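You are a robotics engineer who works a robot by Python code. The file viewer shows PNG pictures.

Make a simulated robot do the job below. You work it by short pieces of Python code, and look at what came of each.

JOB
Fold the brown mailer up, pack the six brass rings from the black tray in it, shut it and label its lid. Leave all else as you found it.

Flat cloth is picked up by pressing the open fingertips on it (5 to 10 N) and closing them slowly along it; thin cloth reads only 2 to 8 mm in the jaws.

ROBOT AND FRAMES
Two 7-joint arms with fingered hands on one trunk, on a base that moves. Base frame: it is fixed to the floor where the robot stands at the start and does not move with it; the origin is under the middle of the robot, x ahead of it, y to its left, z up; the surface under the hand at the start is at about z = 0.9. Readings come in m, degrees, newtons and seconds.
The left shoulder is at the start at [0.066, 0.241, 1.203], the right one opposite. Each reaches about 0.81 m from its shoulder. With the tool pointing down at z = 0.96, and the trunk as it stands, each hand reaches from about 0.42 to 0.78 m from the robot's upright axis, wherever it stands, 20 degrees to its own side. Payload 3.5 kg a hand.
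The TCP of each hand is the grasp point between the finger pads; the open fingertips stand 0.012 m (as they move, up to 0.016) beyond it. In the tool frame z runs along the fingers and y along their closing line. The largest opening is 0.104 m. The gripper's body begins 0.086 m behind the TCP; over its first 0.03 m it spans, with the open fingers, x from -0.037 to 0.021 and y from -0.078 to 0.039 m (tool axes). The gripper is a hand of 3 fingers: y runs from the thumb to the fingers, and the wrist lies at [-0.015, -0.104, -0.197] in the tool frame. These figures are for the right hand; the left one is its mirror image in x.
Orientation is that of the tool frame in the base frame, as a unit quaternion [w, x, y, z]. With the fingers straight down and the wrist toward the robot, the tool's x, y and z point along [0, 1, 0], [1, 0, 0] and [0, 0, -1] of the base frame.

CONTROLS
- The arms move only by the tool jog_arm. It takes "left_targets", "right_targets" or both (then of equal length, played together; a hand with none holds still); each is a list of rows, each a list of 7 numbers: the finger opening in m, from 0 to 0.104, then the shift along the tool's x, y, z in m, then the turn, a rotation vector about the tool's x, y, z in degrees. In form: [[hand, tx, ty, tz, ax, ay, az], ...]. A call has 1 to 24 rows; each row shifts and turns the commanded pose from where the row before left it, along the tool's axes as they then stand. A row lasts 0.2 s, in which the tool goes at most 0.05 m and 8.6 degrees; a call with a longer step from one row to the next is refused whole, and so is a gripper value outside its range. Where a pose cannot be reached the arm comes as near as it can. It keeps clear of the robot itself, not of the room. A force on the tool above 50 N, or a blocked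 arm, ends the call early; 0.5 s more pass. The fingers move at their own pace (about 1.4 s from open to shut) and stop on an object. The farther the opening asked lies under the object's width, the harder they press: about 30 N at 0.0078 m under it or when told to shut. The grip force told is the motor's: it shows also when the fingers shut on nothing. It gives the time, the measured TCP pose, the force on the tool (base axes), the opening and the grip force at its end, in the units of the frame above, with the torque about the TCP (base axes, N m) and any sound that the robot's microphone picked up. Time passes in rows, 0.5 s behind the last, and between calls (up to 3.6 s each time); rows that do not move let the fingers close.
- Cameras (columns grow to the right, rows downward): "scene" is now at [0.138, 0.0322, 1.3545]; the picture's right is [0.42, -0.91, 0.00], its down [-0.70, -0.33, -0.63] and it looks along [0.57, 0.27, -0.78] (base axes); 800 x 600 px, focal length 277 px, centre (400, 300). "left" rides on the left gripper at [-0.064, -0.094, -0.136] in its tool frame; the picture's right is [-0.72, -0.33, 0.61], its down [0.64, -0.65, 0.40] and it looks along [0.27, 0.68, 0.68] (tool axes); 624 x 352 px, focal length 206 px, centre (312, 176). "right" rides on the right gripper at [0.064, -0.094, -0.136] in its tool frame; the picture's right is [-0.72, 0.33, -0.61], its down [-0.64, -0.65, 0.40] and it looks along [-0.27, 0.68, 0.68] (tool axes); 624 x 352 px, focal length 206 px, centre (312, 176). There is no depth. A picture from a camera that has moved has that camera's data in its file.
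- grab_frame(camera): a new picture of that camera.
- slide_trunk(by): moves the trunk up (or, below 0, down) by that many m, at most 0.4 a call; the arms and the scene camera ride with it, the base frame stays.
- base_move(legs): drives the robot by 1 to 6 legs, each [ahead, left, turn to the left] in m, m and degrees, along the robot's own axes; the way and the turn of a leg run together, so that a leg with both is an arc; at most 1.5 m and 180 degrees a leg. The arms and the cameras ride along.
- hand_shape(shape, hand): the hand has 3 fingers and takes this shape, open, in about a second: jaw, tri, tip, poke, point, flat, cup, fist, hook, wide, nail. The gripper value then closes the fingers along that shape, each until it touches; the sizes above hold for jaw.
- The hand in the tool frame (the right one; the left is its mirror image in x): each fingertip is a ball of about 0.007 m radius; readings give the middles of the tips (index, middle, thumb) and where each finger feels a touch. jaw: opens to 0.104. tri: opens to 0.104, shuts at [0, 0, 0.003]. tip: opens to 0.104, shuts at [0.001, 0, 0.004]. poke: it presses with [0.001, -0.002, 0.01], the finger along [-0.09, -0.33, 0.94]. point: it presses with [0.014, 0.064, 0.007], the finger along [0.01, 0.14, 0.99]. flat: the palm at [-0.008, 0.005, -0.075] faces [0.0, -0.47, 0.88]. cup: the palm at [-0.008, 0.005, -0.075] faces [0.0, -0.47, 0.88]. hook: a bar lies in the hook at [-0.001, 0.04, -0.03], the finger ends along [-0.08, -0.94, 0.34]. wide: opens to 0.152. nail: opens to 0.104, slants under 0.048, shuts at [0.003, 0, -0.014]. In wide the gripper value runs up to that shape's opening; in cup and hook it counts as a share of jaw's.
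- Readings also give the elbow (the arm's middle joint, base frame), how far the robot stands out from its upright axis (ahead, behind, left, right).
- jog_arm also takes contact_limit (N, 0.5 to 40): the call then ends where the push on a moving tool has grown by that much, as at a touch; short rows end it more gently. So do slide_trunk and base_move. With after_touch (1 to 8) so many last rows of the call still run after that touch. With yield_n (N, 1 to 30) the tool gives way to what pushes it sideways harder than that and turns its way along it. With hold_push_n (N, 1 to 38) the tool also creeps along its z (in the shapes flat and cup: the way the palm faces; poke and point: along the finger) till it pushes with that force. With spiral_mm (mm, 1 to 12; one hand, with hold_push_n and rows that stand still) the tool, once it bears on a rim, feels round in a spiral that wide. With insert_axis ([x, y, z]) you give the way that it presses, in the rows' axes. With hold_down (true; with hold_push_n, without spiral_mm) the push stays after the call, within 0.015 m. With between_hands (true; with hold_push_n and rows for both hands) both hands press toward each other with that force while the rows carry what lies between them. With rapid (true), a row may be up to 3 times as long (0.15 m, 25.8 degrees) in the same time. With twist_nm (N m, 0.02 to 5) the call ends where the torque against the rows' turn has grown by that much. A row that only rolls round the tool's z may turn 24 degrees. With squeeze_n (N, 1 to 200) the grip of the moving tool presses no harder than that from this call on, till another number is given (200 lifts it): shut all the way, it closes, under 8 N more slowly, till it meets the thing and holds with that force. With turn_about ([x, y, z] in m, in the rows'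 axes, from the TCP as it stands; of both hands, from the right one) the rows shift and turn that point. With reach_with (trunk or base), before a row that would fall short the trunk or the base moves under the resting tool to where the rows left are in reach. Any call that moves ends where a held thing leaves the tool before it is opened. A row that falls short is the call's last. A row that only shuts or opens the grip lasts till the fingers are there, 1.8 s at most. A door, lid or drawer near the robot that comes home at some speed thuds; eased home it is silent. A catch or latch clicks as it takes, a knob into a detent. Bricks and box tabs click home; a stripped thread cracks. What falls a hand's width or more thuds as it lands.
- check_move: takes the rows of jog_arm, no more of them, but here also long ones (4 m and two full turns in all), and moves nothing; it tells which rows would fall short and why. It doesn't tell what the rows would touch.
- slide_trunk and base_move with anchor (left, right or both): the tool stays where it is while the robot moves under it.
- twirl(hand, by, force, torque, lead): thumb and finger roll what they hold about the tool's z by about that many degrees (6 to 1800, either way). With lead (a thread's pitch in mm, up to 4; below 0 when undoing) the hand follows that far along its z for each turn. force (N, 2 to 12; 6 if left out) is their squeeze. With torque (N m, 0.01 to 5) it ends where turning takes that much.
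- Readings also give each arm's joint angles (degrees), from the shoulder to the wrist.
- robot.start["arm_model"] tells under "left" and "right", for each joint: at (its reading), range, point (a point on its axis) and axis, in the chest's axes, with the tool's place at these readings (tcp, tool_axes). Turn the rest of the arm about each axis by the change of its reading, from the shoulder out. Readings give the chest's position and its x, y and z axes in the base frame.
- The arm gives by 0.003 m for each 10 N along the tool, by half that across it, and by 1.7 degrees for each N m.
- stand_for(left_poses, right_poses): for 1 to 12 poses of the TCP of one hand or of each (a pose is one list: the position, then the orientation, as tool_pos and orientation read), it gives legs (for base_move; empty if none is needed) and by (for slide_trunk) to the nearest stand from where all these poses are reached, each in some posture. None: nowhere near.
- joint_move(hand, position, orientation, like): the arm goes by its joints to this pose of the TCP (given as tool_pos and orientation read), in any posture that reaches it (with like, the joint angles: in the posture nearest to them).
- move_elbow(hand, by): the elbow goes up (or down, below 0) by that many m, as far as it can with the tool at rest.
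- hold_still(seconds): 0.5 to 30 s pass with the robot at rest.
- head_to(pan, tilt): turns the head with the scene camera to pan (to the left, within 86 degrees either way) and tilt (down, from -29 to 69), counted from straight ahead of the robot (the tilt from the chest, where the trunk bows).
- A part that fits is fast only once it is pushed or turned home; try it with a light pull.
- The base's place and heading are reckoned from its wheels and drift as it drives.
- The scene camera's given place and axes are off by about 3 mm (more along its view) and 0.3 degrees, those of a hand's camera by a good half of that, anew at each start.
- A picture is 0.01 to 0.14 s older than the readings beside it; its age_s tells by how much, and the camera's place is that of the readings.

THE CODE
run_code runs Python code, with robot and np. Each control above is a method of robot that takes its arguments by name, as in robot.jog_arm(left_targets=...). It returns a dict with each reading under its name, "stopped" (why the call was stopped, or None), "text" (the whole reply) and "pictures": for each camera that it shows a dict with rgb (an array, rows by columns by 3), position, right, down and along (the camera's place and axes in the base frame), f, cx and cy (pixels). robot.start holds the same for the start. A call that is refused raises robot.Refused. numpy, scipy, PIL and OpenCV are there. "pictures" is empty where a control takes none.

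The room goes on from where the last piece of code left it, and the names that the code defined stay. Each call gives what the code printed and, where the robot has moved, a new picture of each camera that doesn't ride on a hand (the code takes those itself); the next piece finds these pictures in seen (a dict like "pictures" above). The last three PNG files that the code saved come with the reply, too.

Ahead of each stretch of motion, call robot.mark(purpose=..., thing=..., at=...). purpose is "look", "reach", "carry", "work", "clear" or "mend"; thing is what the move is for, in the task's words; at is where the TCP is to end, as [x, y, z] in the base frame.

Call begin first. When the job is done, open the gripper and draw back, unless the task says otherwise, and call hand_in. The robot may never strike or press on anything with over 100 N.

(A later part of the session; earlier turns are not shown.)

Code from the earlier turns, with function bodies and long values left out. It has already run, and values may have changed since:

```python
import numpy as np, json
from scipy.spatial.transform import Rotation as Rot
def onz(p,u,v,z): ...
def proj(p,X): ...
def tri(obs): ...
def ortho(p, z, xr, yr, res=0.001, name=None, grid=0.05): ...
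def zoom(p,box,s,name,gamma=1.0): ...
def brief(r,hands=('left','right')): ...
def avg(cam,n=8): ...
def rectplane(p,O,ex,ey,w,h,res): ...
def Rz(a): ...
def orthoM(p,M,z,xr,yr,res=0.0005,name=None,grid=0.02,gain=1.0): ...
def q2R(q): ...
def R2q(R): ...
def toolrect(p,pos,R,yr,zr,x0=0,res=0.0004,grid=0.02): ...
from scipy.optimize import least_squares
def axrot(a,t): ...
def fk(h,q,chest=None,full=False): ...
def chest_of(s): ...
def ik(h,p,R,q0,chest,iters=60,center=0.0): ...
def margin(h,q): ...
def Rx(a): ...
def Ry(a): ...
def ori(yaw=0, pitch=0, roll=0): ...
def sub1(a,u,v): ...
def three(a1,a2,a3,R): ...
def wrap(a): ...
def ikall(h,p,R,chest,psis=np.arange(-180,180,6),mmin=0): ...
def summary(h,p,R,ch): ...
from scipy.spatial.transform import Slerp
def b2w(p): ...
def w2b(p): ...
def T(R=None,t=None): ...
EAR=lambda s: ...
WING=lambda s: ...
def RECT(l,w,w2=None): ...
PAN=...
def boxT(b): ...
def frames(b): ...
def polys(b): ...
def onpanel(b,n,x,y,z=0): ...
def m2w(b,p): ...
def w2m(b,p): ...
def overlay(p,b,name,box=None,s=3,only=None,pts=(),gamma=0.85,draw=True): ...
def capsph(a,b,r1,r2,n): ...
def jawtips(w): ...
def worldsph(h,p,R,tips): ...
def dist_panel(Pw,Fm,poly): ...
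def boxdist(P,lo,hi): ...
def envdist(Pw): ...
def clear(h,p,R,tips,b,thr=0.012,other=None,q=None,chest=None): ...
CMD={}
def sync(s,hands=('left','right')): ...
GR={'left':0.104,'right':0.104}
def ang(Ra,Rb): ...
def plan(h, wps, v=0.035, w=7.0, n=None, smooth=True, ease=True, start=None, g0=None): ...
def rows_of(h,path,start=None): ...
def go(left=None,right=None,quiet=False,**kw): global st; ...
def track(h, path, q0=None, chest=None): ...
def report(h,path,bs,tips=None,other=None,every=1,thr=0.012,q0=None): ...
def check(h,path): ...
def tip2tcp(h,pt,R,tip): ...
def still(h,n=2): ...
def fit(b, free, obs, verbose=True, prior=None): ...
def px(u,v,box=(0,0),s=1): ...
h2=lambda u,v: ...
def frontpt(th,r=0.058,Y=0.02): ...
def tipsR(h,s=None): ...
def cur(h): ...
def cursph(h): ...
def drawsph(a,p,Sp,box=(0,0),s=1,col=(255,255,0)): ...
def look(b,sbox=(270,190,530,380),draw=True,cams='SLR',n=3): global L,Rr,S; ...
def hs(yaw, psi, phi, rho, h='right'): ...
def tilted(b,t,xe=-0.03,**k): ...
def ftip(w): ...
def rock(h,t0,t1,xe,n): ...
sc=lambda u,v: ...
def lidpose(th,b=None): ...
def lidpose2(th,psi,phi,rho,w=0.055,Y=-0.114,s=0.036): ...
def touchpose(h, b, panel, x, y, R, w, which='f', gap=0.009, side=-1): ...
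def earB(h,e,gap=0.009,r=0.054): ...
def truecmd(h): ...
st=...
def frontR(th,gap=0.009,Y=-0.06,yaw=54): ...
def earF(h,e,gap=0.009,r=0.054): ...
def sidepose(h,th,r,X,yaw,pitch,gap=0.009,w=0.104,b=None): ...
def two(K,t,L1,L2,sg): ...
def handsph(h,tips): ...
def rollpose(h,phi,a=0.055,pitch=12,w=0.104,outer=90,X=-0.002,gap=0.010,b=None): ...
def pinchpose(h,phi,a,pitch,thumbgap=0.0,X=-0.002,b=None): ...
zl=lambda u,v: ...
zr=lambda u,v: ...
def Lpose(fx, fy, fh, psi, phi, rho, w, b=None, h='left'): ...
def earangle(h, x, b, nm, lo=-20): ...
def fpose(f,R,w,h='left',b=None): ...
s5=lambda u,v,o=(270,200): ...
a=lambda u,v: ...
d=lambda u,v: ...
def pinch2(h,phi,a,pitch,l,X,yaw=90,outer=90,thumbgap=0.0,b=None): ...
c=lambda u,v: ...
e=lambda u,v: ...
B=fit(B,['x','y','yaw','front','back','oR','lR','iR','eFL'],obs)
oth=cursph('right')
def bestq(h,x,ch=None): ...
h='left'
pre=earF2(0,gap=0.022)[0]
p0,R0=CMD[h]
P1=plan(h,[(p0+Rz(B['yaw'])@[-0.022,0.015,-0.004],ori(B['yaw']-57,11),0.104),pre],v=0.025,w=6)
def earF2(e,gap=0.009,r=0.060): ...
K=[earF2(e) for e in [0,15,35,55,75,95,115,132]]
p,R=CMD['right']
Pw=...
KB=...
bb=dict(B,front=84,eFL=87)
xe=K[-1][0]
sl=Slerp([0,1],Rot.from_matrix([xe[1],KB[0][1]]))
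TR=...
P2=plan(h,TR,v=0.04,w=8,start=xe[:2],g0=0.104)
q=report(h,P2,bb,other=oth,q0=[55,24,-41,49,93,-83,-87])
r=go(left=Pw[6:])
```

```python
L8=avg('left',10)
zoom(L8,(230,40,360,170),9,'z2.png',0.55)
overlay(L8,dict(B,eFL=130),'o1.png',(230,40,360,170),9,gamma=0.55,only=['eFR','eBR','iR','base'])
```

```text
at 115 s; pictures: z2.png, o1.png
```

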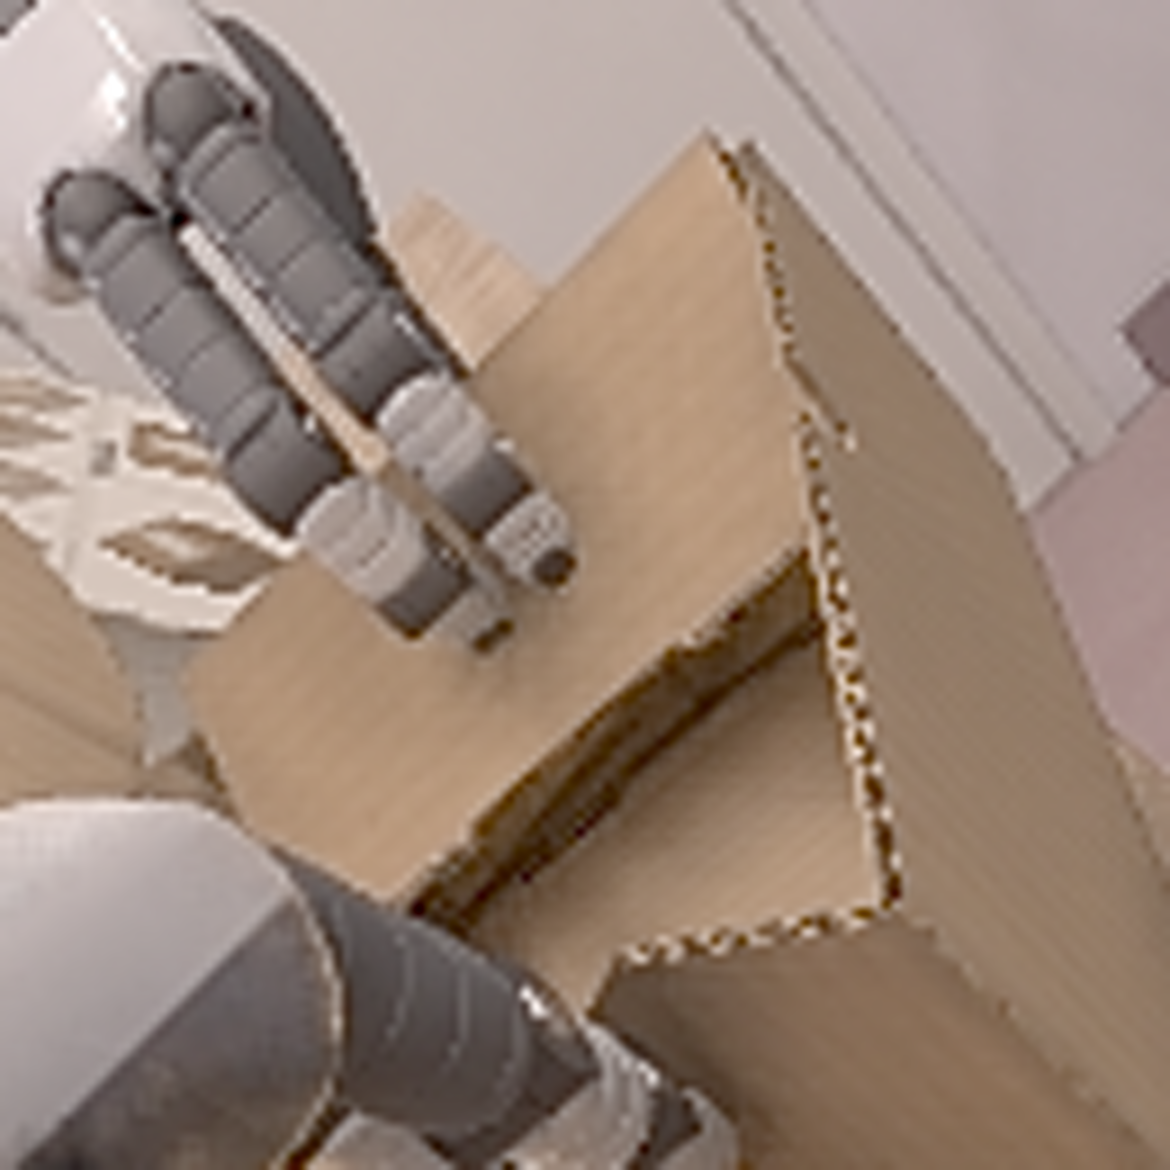

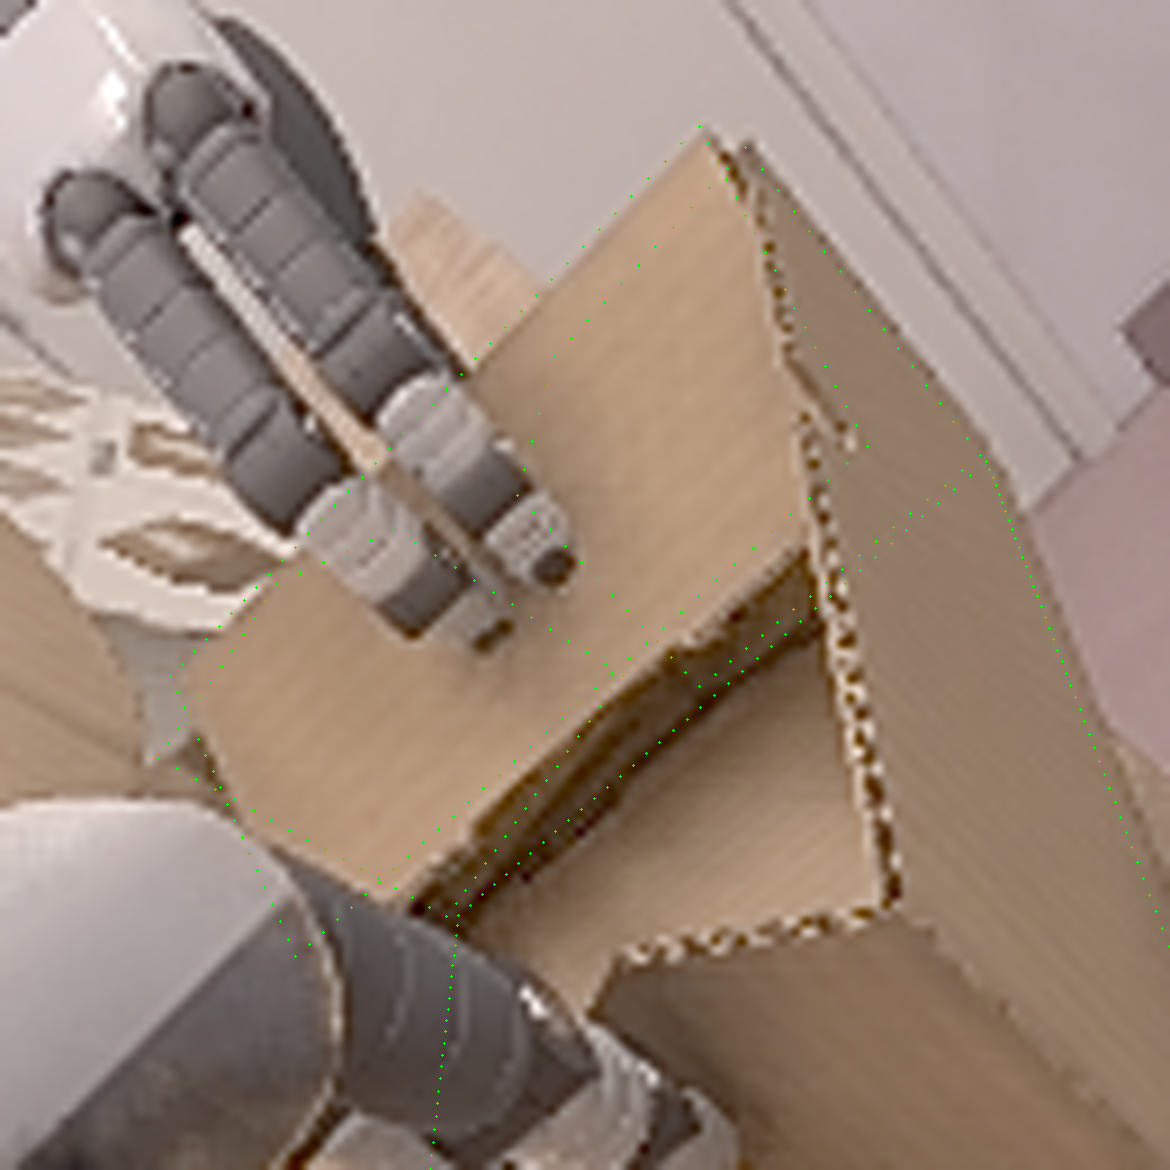

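```python
P2=plan(h,TR,v=0.04,w=8)
robot.mark(purpose='reach',thing='left back ear of the mailer',at=list(map(float,P2[-1][0])))
r=go(left=P2); brief(r,('right',))
look(dict(B,eFL=87),(270,200,530,400),cams='SL')
```

```text
t 119.0 stopped None
  left [0.5167, 0.3284, 0.9507] [0.249, 0.583, 0.745, -0.209] F [0.4, 1.1, 0.3] w 0.1011 gf 0.0 q [46.3, 28.1, -39.1, 64.3, 69.9, -45.5, 18.7] elb [0.11, 0.4238, 1.12]
   left_touch : [[-0.0069, 0.0457, -0.0198], None, None]
   right_still pressing with : 18
   right_touch : [[0.0088, 0.0251, 0.0104], [-0.0071, 0.0248, 0.0128], [-0.002, -0.02, 0.0036]]
   left joints allow a turn about the tool's z of : [40.0, -90.0]
   stops so far : 1, the hardest at 50 N
   err mm left [ 0.3 -1.7  0.7] 0.1
t 119.0 stopped None
  right [0.4648, 0.0603, 0.9653] [0.002, -0.066, 0.994, 0.091] F [0.3, -1.1, 15.9] w 0.0362 gf 5.6 q [50.2, 28.8, -51.2, 81.1, 86.6, -63.1, -52.8] elb [0.3083, -0.2802, 1.1277]
   left_touch : [[-0.0069, 0.0457, -0.0198], None, None]
   right_still pressing with : 18
   right_touch : [[0.0088, 0.0251, 0.0104], [-0.0071, 0.0248, 0.0128], [-0.002, -0.02, 0.0036]]
   left joints allow a turn about the tool's z of : [40.0, -90.0]
   stops so far : 1, the hardest at 50 N
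at 119 s; pictures: scene, o0.png, o1.png
```

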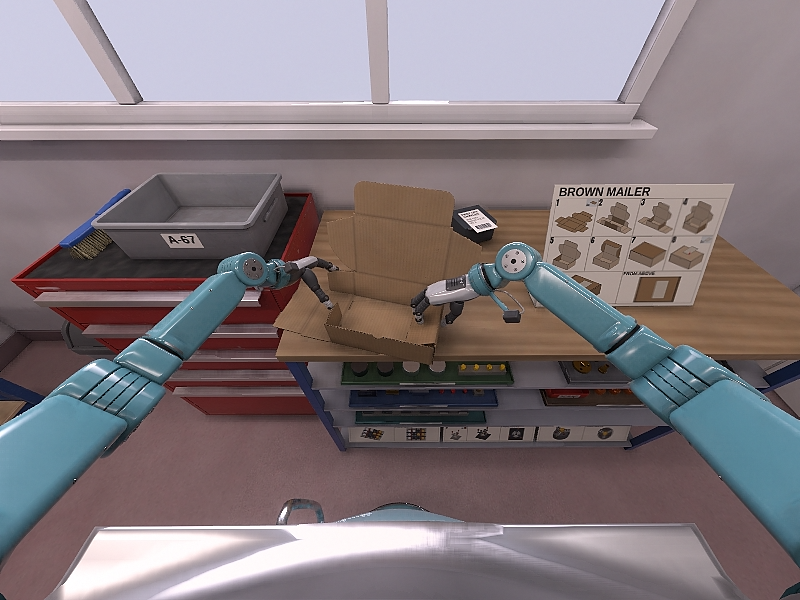

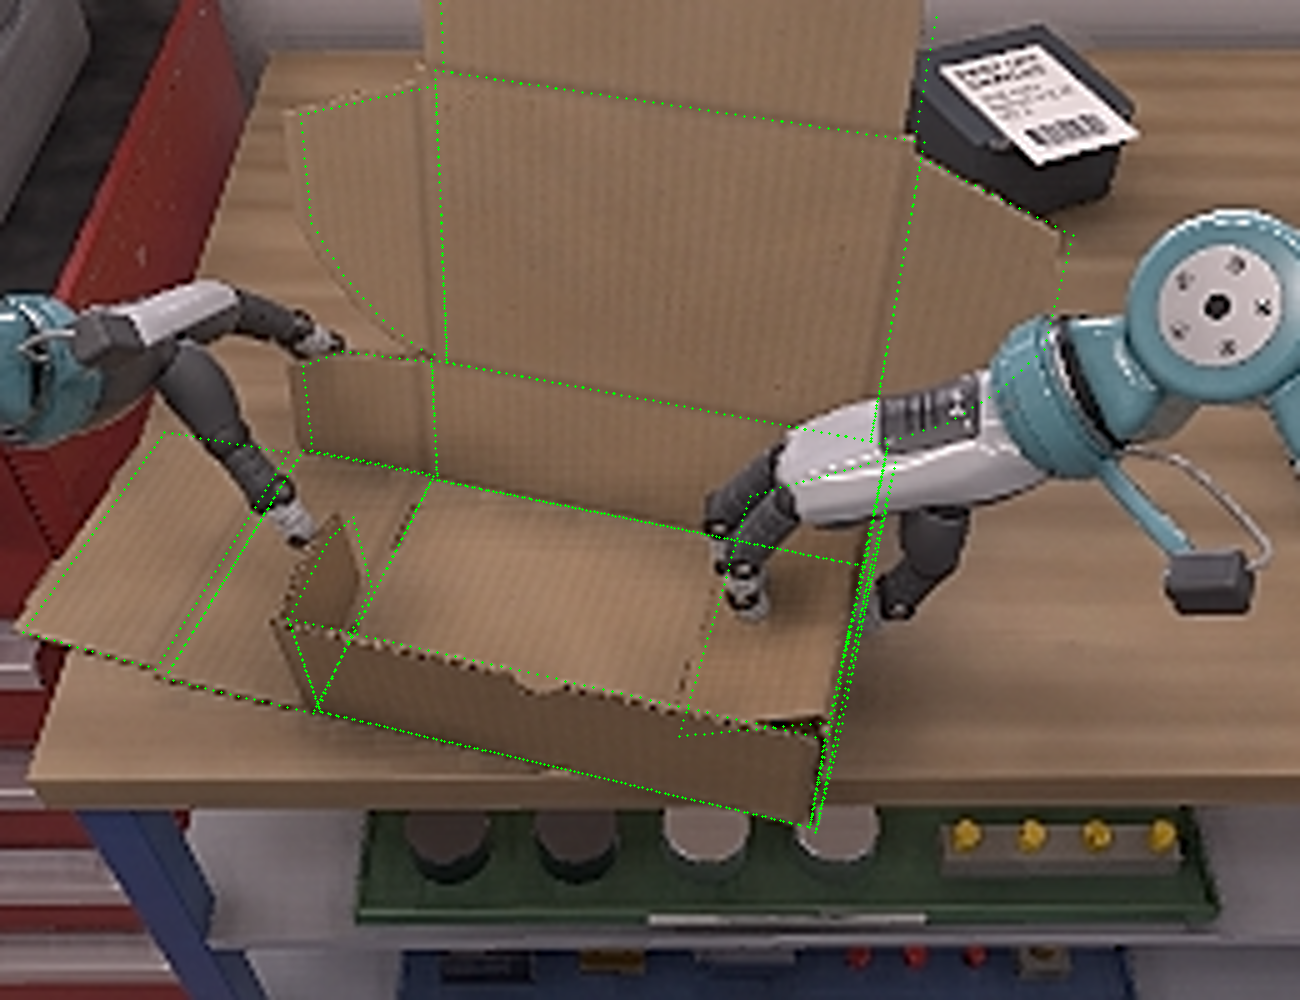

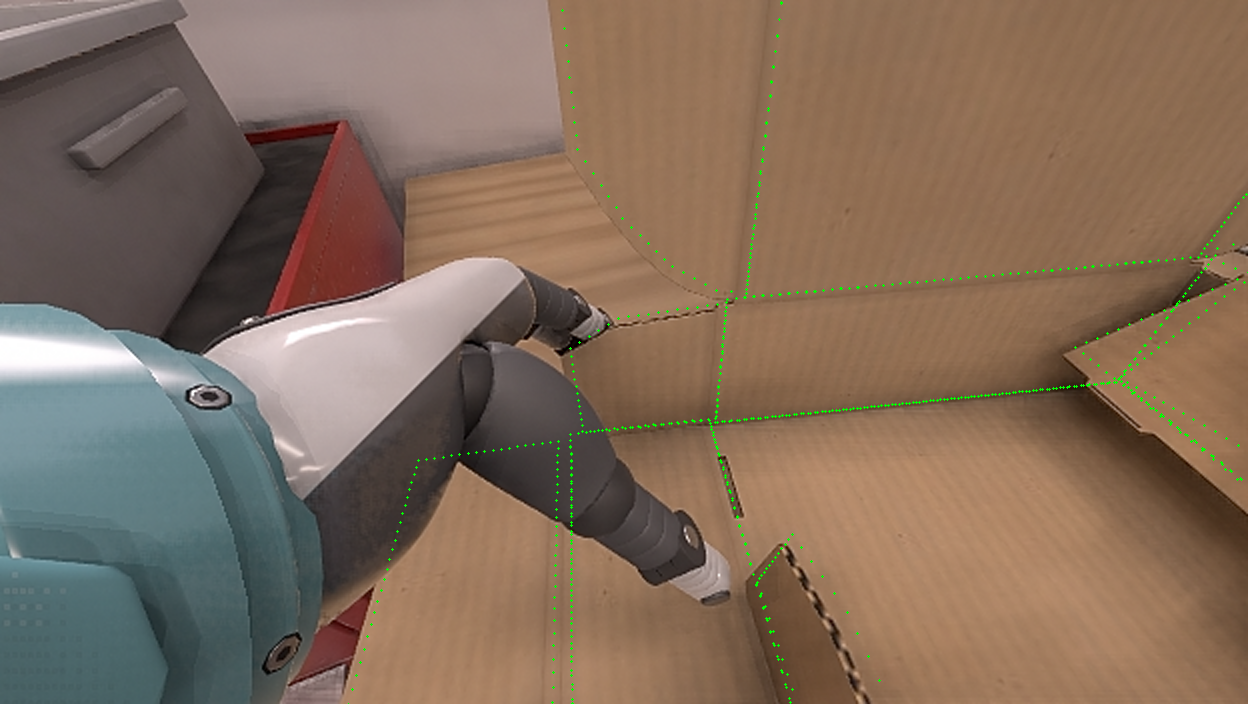

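```python
KB2=[Lpose(0.080,0.176,0.044,82,52,2,0.104),Lpose(0.058,0.166,0.044,86,52,2,0.100),
    Lpose(0.044,0.148,0.044,89,52,2,0.078),Lpose(0.037,0.125,0.044,90,52,2,0.062),Lpose(0.037,0.102,0.044,90,52,2,0.058),Lpose(0.038,0.090,0.044,90,52,2,0.058)]
Pw=plan(h,KB2,v=0.012,w=5); print(len(Pw))
robot.mark(purpose='work',thing='left back ear of the mailer',at=list(map(float,Pw[-1][0])))
r=go(left=Pw); brief(r,('right',))
look(dict(B,eFL=135,eBL=134,front=85),(270,200,530,400),cams='SLR')
```

```text
11
t 121.7 stopped None
  left [0.4744, 0.2532, 0.9503] [0.226, 0.658, 0.679, -0.233] F [1.0, 0.3, -0.9] w 0.0344 gf 3.1 q [41.8, 28.5, -41.1, 76.6, 70.3, -49.4, 17.4] elb [0.0939, 0.4223, 1.1046]
   left_touch : [[-0.0098, 0.0302, 0.0064], None, [-0.0036, -0.0252, 0.0035]]
   right_still pressing with : 18
   right_touch : [[0.0086, 0.0251, 0.011], [-0.0072, 0.0248, 0.0123], [-0.0011, -0.02, 0.0043]]
   left joints allow a turn about the tool's z of : [50.0, -110.0]
   stops so far : 1, the hardest at 50 N
   err mm left [ 1.6 -1.8  0.8] 0.2
t 121.7 stopped None
  right [0.4648, 0.0603, 0.9652] [0.002, -0.066, 0.994, 0.091] F [-0.6, -0.3, 16.5] w 0.0362 gf 4.9 q [50.2, 28.8, -51.2, 81.1, 86.6, -63.1, -52.8] elb [0.3083, -0.2802, 1.1277]
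   left_touch : [[-0.0098, 0.0302, 0.0064], None, [-0.0036, -0.0252, 0.0035]]
   right_still pressing with : 18
   right_touch : [[0.0086, 0.0251, 0.011], [-0.0072, 0.0248, 0.0123], [-0.0011, -0.02, 0.0043]]
   left joints allow a turn about the tool's z of : [50.0, -110.0]
   stops so far : 1, the hardest at 50 N
at 122 s; pictures: scene, o0.png, o1.png, o2.png
```

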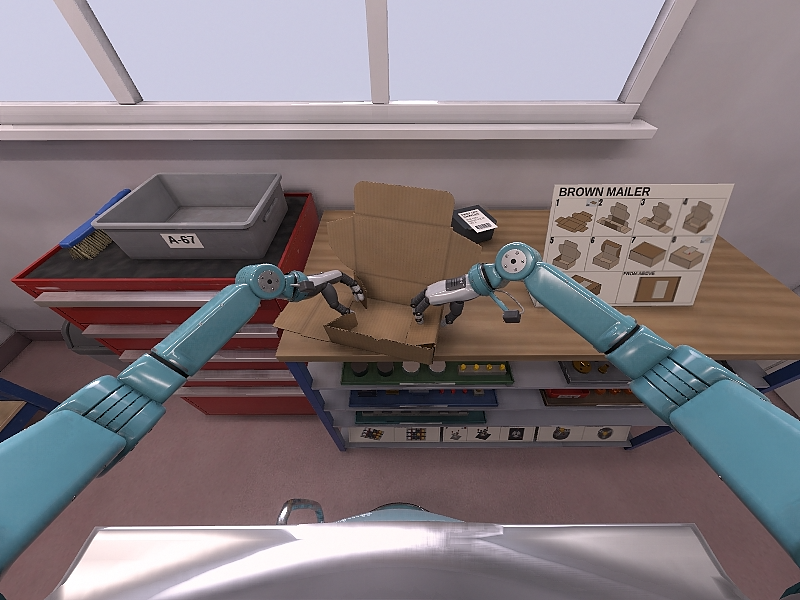

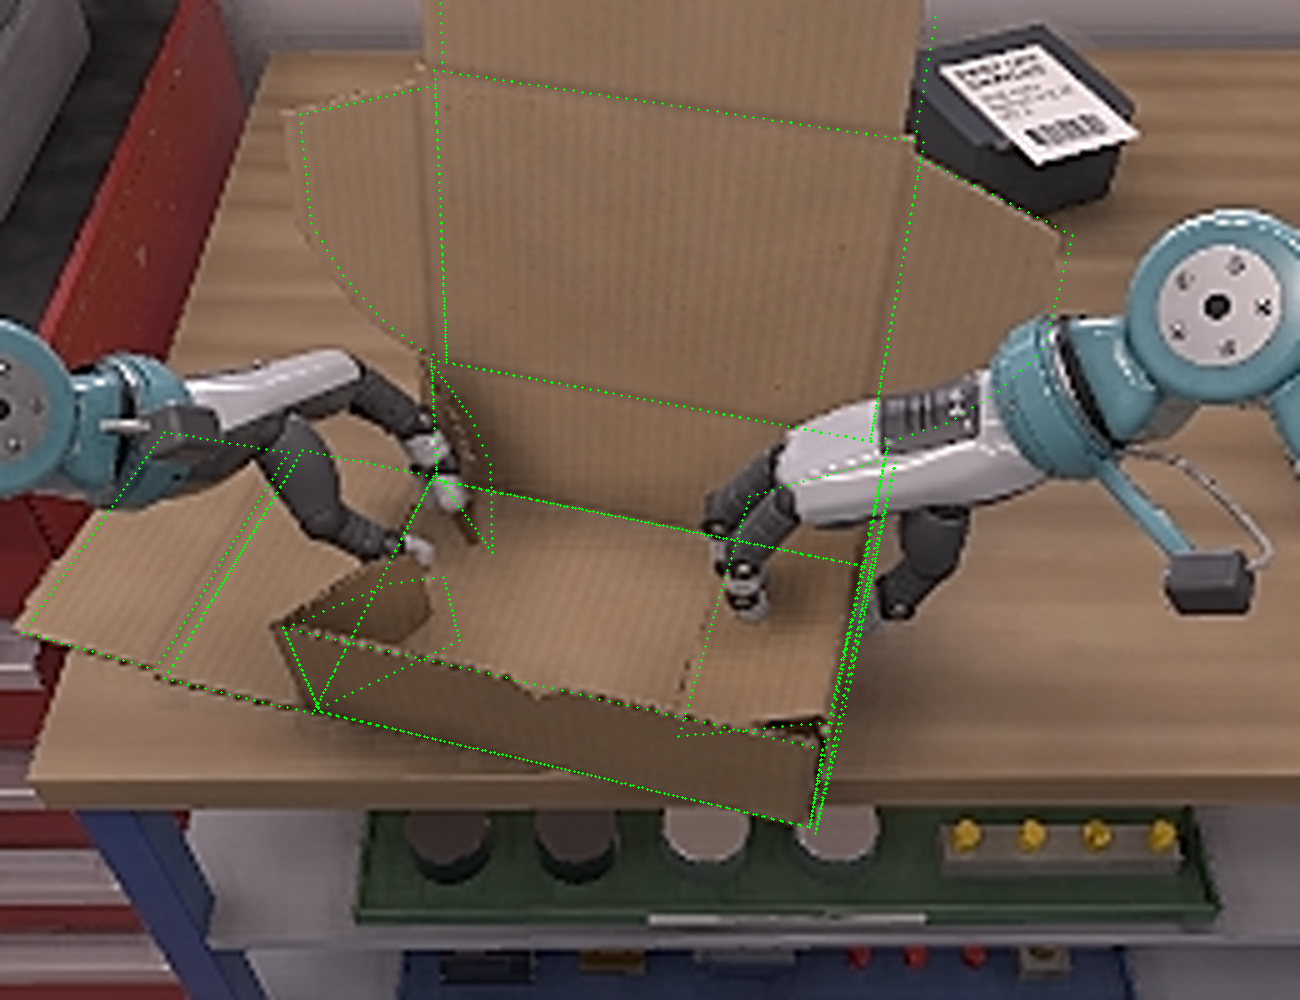

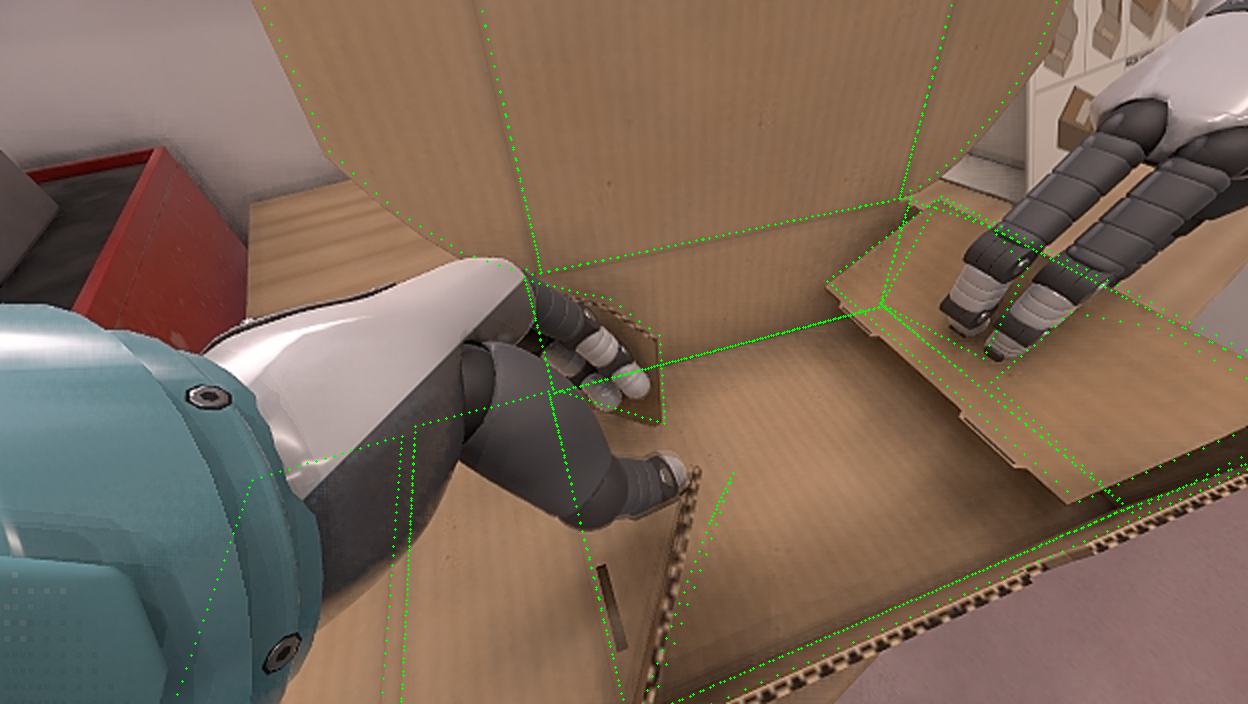

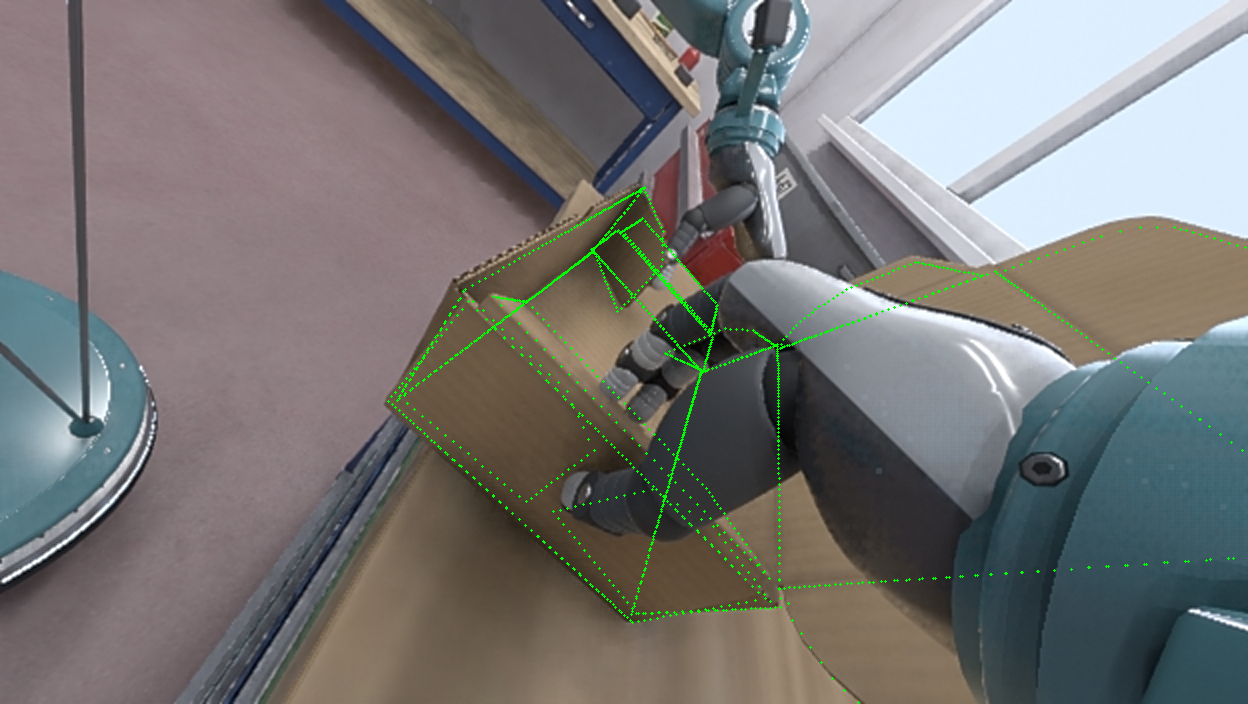

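```python
def densesph(h,x):
    tips=jawtips(x[2]); S=[];N=[]
    for k,xx in ((0,0.008),(1,-0.015)):
        Kk=np.array([xx,0.030,-0.069]); t=tips[k]; P=two(Kk,t,0.053,0.031,1); l=capsph(Kk,P,0.0105,0.0095,15)+capsph(P,t,0.009,0.007,16); S+=l; N+=['fing']*len(l)
    Kk=np.array([0.004,-0.028,-0.072]); t=tips[2]; P=two(Kk,t,0.060,0.024,-1); l=capsph(Kk+(P-Kk)*0.6,P,0.011,0.010,8)+capsph(P,t,0.0095,0.0075,14); S+=l; N+=['thumb']*len(l)
    S=np.array(S)
    if h=='left': S[:,0]*=-1
    return np.c_[S[:,:3]@x[1].T+x[0],S[:,3]],np.array(N)
def eargap(h,x,b):
    S,N=densesph(h,x); F=frames(b); o=[]
    for nm,part in (('eFL','thumb'),('eBL','fing')):
        s=S[N==part]; d=dist_panel(s[:,:3],F[nm],PAN[nm][2])-s[:,3]; i=d.argmin(); o.append((d[i],np.round(w2m(b,s[i,:3]),3)))
    return o
def presspose(b,w,phi,psi=90,over=0.007,X=0.0):
    # thumb tip 'over' beyond the front ear; height and roll such that both ears are touched
    def mk(v):
        R=hs(b['yaw'],psi,phi,v[1],'left'); t=jawtips(w)[2]; p=m2w(b,[0,0.1225-over,v[0]])-R@t; p=p-Rz(b['yaw'])@[w2m(b,p)[0]-X,0,0]; return (p,R,w)
    s=least_squares(lambda v:[g[0] for g in eargap('left',mk(v),b)],[0.095,-8],x_scale=[0.003,3]); return mk(s.x),s.x
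for phi in (14,24,34):
  for psi in (90,80):
    for b,w,X in ((dict(B,front=83,back=78,eFL=84,eBL=85),0.070,0.004),(dict(B,front=90.5,back=90.5,eFL=84,eBL=85),0.050,0.0)):
        x,v=presspose(b,w,phi,psi,X=X); q=bestq('left',x)
        print(phi,psi,np.round(v,3),np.round(w2m(b,x[0]),3),[g[1].tolist() for g in eargap('left',x,b)],None if q is None else np.round(q).tolist(),clear('left',x[0],x[1],jawtips(w),b,0.012,oth,q,chest_of(st)))
```

```text
14 90 [ 0.087 -8.53 ] [0.004 0.117 0.094] [[-0.042, 0.122, 0.088], [0.05, 0.119, 0.09]] [44.0, 13.0, -2.0, 36.0, 98.0, -76.0, -27.0] ['flange-chest:9', 'wrist-chest:11', 'thumb-eFL:-0', 'fing-eBL:-1']
14 90 [ 0.082 -8.473] [0.    0.117 0.088] [[-0.038, 0.123, 0.083], [0.038, 0.121, 0.083]] [43.0, 13.0, -2.0, 36.0, 98.0, -77.0, -27.0] ['flange-chest:11', 'wrist-chest:13', 'thumb-eFL:-0', 'fing-eBL:-1']
14 80 [ 0.086 -7.862] [0.004 0.124 0.093] [[-0.042, 0.121, 0.088], [0.047, 0.129, 0.087]] [34.0, 23.0, -22.0, 56.0, 119.0, -54.0, -20.0] ['thumb-eFL:-0', 'fing-eBL:-0']
14 80 [ 0.082 -8.534] [0.    0.123 0.088] [[-0.04, 0.123, 0.084], [0.033, 0.126, 0.081]] [33.0, 23.0, -21.0, 56.0, 119.0, -54.0, -22.0] ['thumb-eFL:0', 'fing-eBL:-0']
24 90 [ 0.086 -8.66 ] [0.004 0.116 0.093] [[-0.041, 0.12, 0.087], [0.05, 0.119, 0.089]] [44.0, 24.0, -30.0, 50.0, 116.0, -61.0, -23.0] ['flange-chest:24', 'thumb-eFL:-0', 'fing-eBL:-0']
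24 90 [ 0.081 -8.738] [0.    0.116 0.087] [[-0.037, 0.121, 0.083], [0.037, 0.119, 0.082]] [43.0, 25.0, -30.0, 50.0, 116.0, -61.0, -24.0] ['flange-chest:22', 'thumb-eFL:-0', 'fing-eBL:-0']
24 80 [ 0.085 -9.719] [0.004 0.123 0.093] [[-0.042, 0.121, 0.088], [0.047, 0.128, 0.088]] [35.0, 28.0, -27.0, 65.0, 111.0, -49.0, -15.0] ['thumb-eFL:-0', 'fing-eBL:-0']
24 80 [ 0.081 -9.917] [-0.     0.122  0.087] [[-0.039, 0.121, 0.083], [0.033, 0.126, 0.081]] [34.0, 28.0, -26.0, 65.0, 112.0, -48.0, -16.0] ['thumb-eFL:-0', 'fing-eBL:-0']
34 90 [ 0.085 -8.684] [0.004 0.114 0.092] [[-0.041, 0.12, 0.087], [0.05, 0.118, 0.089]] [44.0, 29.0, -36.0, 61.0, 108.0, -55.0, -16.0] ['thumb-eFL:0', 'fing-eBL:-0']
34 90 [ 0.08 -8.99] [0.    0.115 0.086] [[-0.036, 0.119, 0.082], [0.036, 0.118, 0.081]] [43.0, 29.0, -35.0, 61.0, 109.0, -55.0, -17.0] ['thumb-eFL:-0', 'fing-eBL:-0']
34 80 [  0.085 -11.887] [0.004 0.12  0.094] [[-0.041, 0.119, 0.087], [0.047, 0.126, 0.09]] [39.0, 35.0, -39.0, 72.0, 109.0, -41.0, -10.0] ['thumb-eFL:0', 'fing-eBL:-0']
34 80 [  0.08  -11.545] [-0.     0.12   0.087] [[-0.037, 0.12, 0.083], [0.033, 0.125, 0.081]] [38.0, 35.0, -39.0, 72.0, 109.0, -40.0, -11.0] ['thumb-eFL:-0', 'fing-eBL:-0']
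at 122 s; pictures: none, as the robot has not moved
```

```python
h='left'; sync(st,('left',))
bb=dict(B,front=83,back=78,eFL=84,eBL=85)
xa,v=presspose(bb,0.070,22,87,X=0.004); xa=(xa[0]+[0,0,0.009],xa[1],xa[2])
sl=Slerp([0,1],Rot.from_matrix([CMD[h][1],xa[1]]))
wps=[(m2w(B,[0.003,0.136,0.064]),sl(0.25).as_matrix(),0.064),(m2w(B,[0.004,0.146,0.090]),sl(0.6).as_matrix(),0.068),(m2w(B,[0.004,0.134,0.105]),sl(0.9).as_matrix(),0.070),xa]
P=plan(h,wps,v=0.02,w=6); print(len(P)); report(h,P,bb,other=oth)
robot.mark(purpose='reach',thing='tops of the left ears, to hold the walls upright',at=list(map(float,xa[0])))
r=go(left=P)
look(bb,(270,200,530,400),cams='SL')
```

```text
8
0 ([41, 29, -38, 74, 74, -50, 12], 51) ['thumb-eFL:-8', 'fing-eBL:-10']
1 ([41, 30, -36, 71, 82, -51, 5], 52) ['thumb-eFL:-9', 'fing-eBL:-8']
2 ([41, 29, -32, 68, 86, -54, 0], 52) ['thumb-eFL:1', 'fing-eBL:-3']
3 ([41, 28, -28, 64, 93, -56, -7], 51) ['thumb-eFL:8', 'fing-eBL:4']
4 ([41, 27, -24, 60, 98, -59, -12], 50) []
5 ([41, 25, -22, 58, 103, -61, -15], 48) []
6 ([40, 23, -20, 55, 106, -63, -18], 45) ['thumb-eFL:9', 'fing-eBL:9']
7 ([39, 22, -20, 55, 108, -62, -19], 45) ['thumb-eFL:9', 'fing-eBL:8']
t 123.9 stopped None
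  left [0.4748, 0.2832, 1.0017] [0.438, 0.618, 0.551, -0.35] F [0.8, -0.5, -0.6] w 0.0696 gf 0.0 q [39.1, 22.4, -20.6, 54.8, 108.8, -61.7, -19.4] elb [0.0995, 0.4013, 1.0898]
   right_still pressing with : 18
   right_touch : [[0.0086, 0.0246, 0.0103], [-0.0071, 0.0252, 0.0113], [-0.0018, -0.0205, 0.004]]
   left joints allow a turn about the tool's z of : [20.0, -110.0]
   stops so far : 1, the hardest at 50 N
   err mm left [ 0.1 -0.  -0.9] 0.3
at 124 s; pictures: scene, o0.png, o1.png
```

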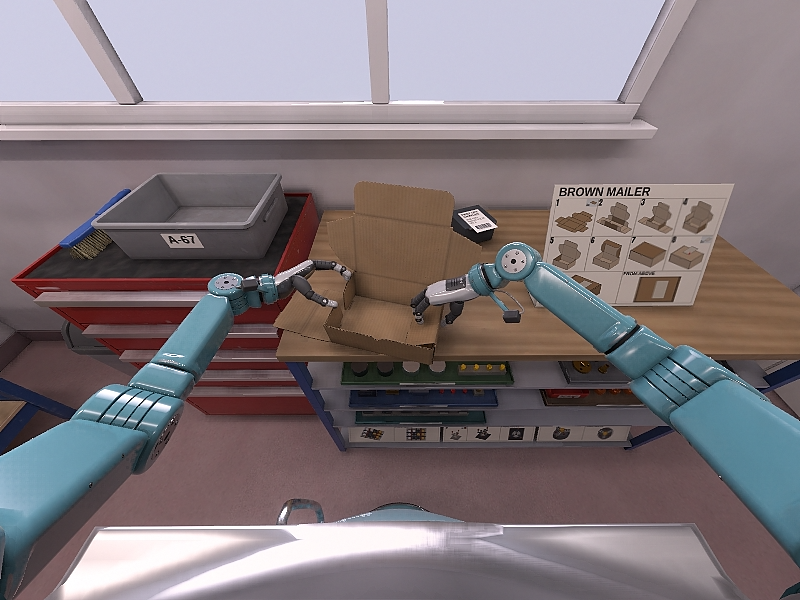

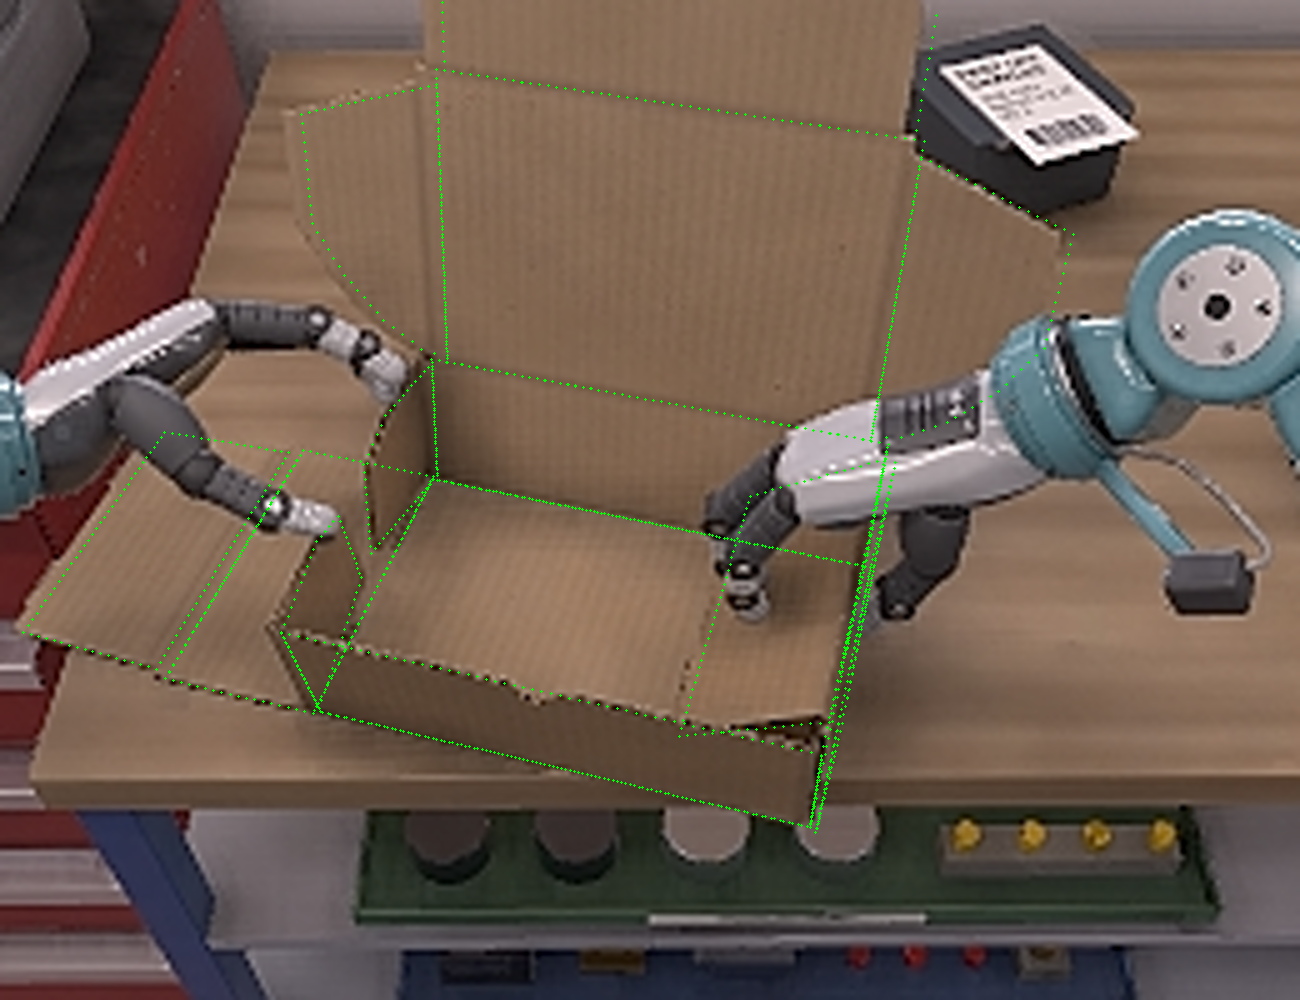

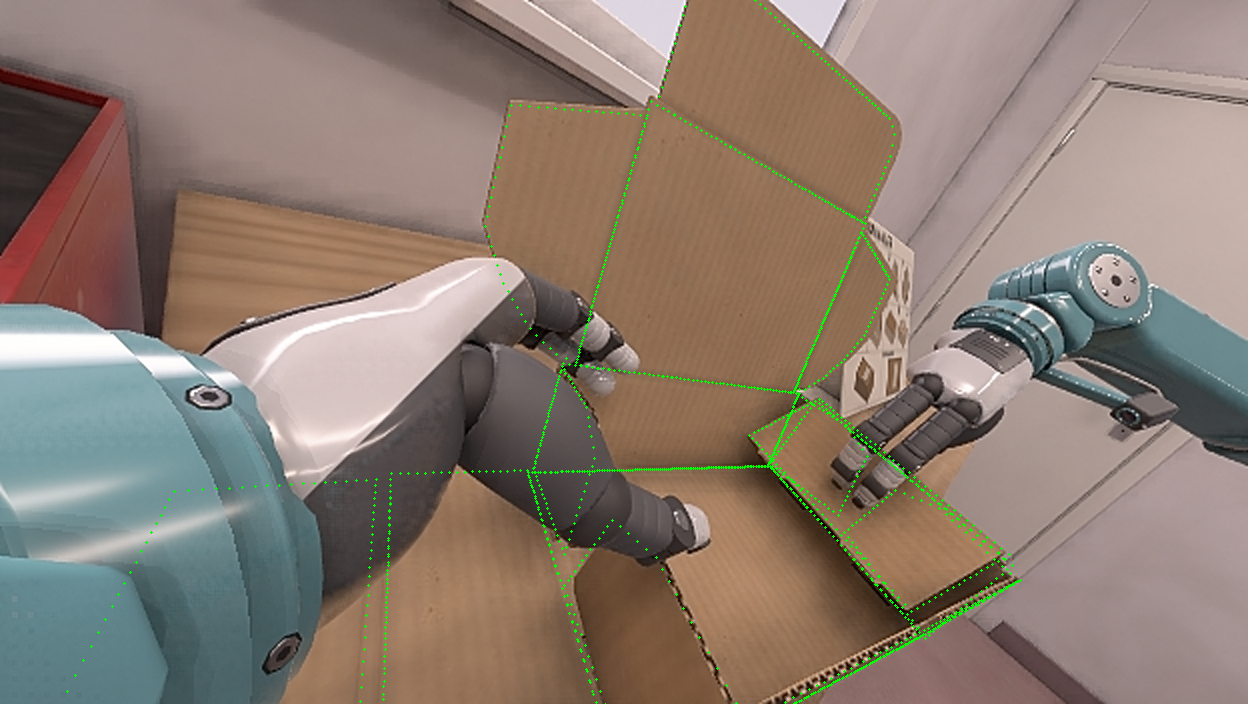

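```python
d=truecmd('right'); print(d)
pR,RR=cur('right')
xa0,_=presspose(bb,0.070,22,87,X=0.004)
xb,_=presspose(dict(B,front=90.5,back=90.5,eFL=84,eBL=85),0.046,22,87,X=0.0)
PR=plan('right',[(pR+[0,0,0.008],RR,0.036)],n=3,ease=False)
PL=plan('left',[(xa0[0]+[0,0,0.001],xa0[1],0.070)],n=3,ease=False)
robot.mark(purpose='work',thing='left ears, pressing the walls upright',at=list(map(float,xb[0])))
r=go(left=PL,right=PR)
PL=plan('left',[xb,(xb[0]-[0,0,0.004],xb[1],0.042)],v=0.0014,w=3,ease=False); print(len(PL))
r=go(left=PL,contact_limit=9); brief(r,('right',))
look(dict(bb,front=90,back=90),(270,200,530,400),cams='SLR')
```

```text
[-0.00124656 -0.00063958 -0.00918903]
t 125.8 stopped None
  left [0.4741, 0.2842, 0.9932] [0.437, 0.618, 0.552, -0.35] F [0.0, 0.5, 0.4] w 0.0696 gf 0.1 q [39.2, 21.8, -20.4, 53.1, 108.9, -62.1, -21.1] elb [0.1011, 0.3981, 1.0891]
  right [0.4657, 0.06, 0.9724] [0.0, -0.066, 0.994, 0.082] F [-0.4, -0.5, 0.3] w 0.0371 gf 5.1 q [51.3, 29.1, -51.4, 82.2, 85.9, -64.5, -50.6] elb [0.3112, -0.2808, 1.1325]
   right_touch : [[0.0072, 0.0221, 0.0086], [-0.0071, 0.0251, 0.0122], [-0.0028, -0.02, 0.0043]]
   left joints allow a turn about the tool's z of : [20.0, -110.0]
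   right joints allow a turn about the tool's z of : [140.0, -90.0]
   stops so far : 1, the hardest at 50 N
   err mm left [-0.6  1.  -1.4] 0.4
   err mm right [ 0.9 -0.3 -0.7] 1.1
9
t 128.2 stopped None
  left [0.4713, 0.2844, 0.9852] [0.439, 0.619, 0.549, -0.35] F [1.6, 0.3, 7.5] w 0.0403 gf 0.0 q [38.6, 21.3, -19.8, 51.8, 109.3, -62.6, -23.1] elb [0.0982, 0.3964, 1.0882]
   left_touch : [None, [0.0161, 0.0345, -0.0037], [0.0052, -0.0343, -0.0034]]
   right_touch : [[0.0067, 0.0213, 0.0093], None, [-0.0013, -0.0168, 0.0043]]
   left joints allow a turn about the tool's z of : [20.0, -110.0]
   stops so far : 1, the hardest at 50 N
   err mm left [0.6 1.  1.9] 0.3
t 128.2 stopped None
  right [0.4656, 0.0598, 0.9725] [0.0, -0.066, 0.994, 0.082] F [0.7, -0.7, 1.6] w 0.0319 gf 0.0 q [51.3, 29.1, -51.4, 82.2, 85.9, -64.5, -50.7] elb [0.3112, -0.2808, 1.1325]
   left_touch : [None, [0.0161, 0.0345, -0.0037], [0.0052, -0.0343, -0.0034]]
   right_touch : [[0.0067, 0.0213, 0.0093], None, [-0.0013, -0.0168, 0.0043]]
   left joints allow a turn about the tool's z of : [20.0, -110.0]
   stops so far : 1, the hardest at 50 N
at 128 s; pictures: scene, o0.png, o1.png, o2.png
```

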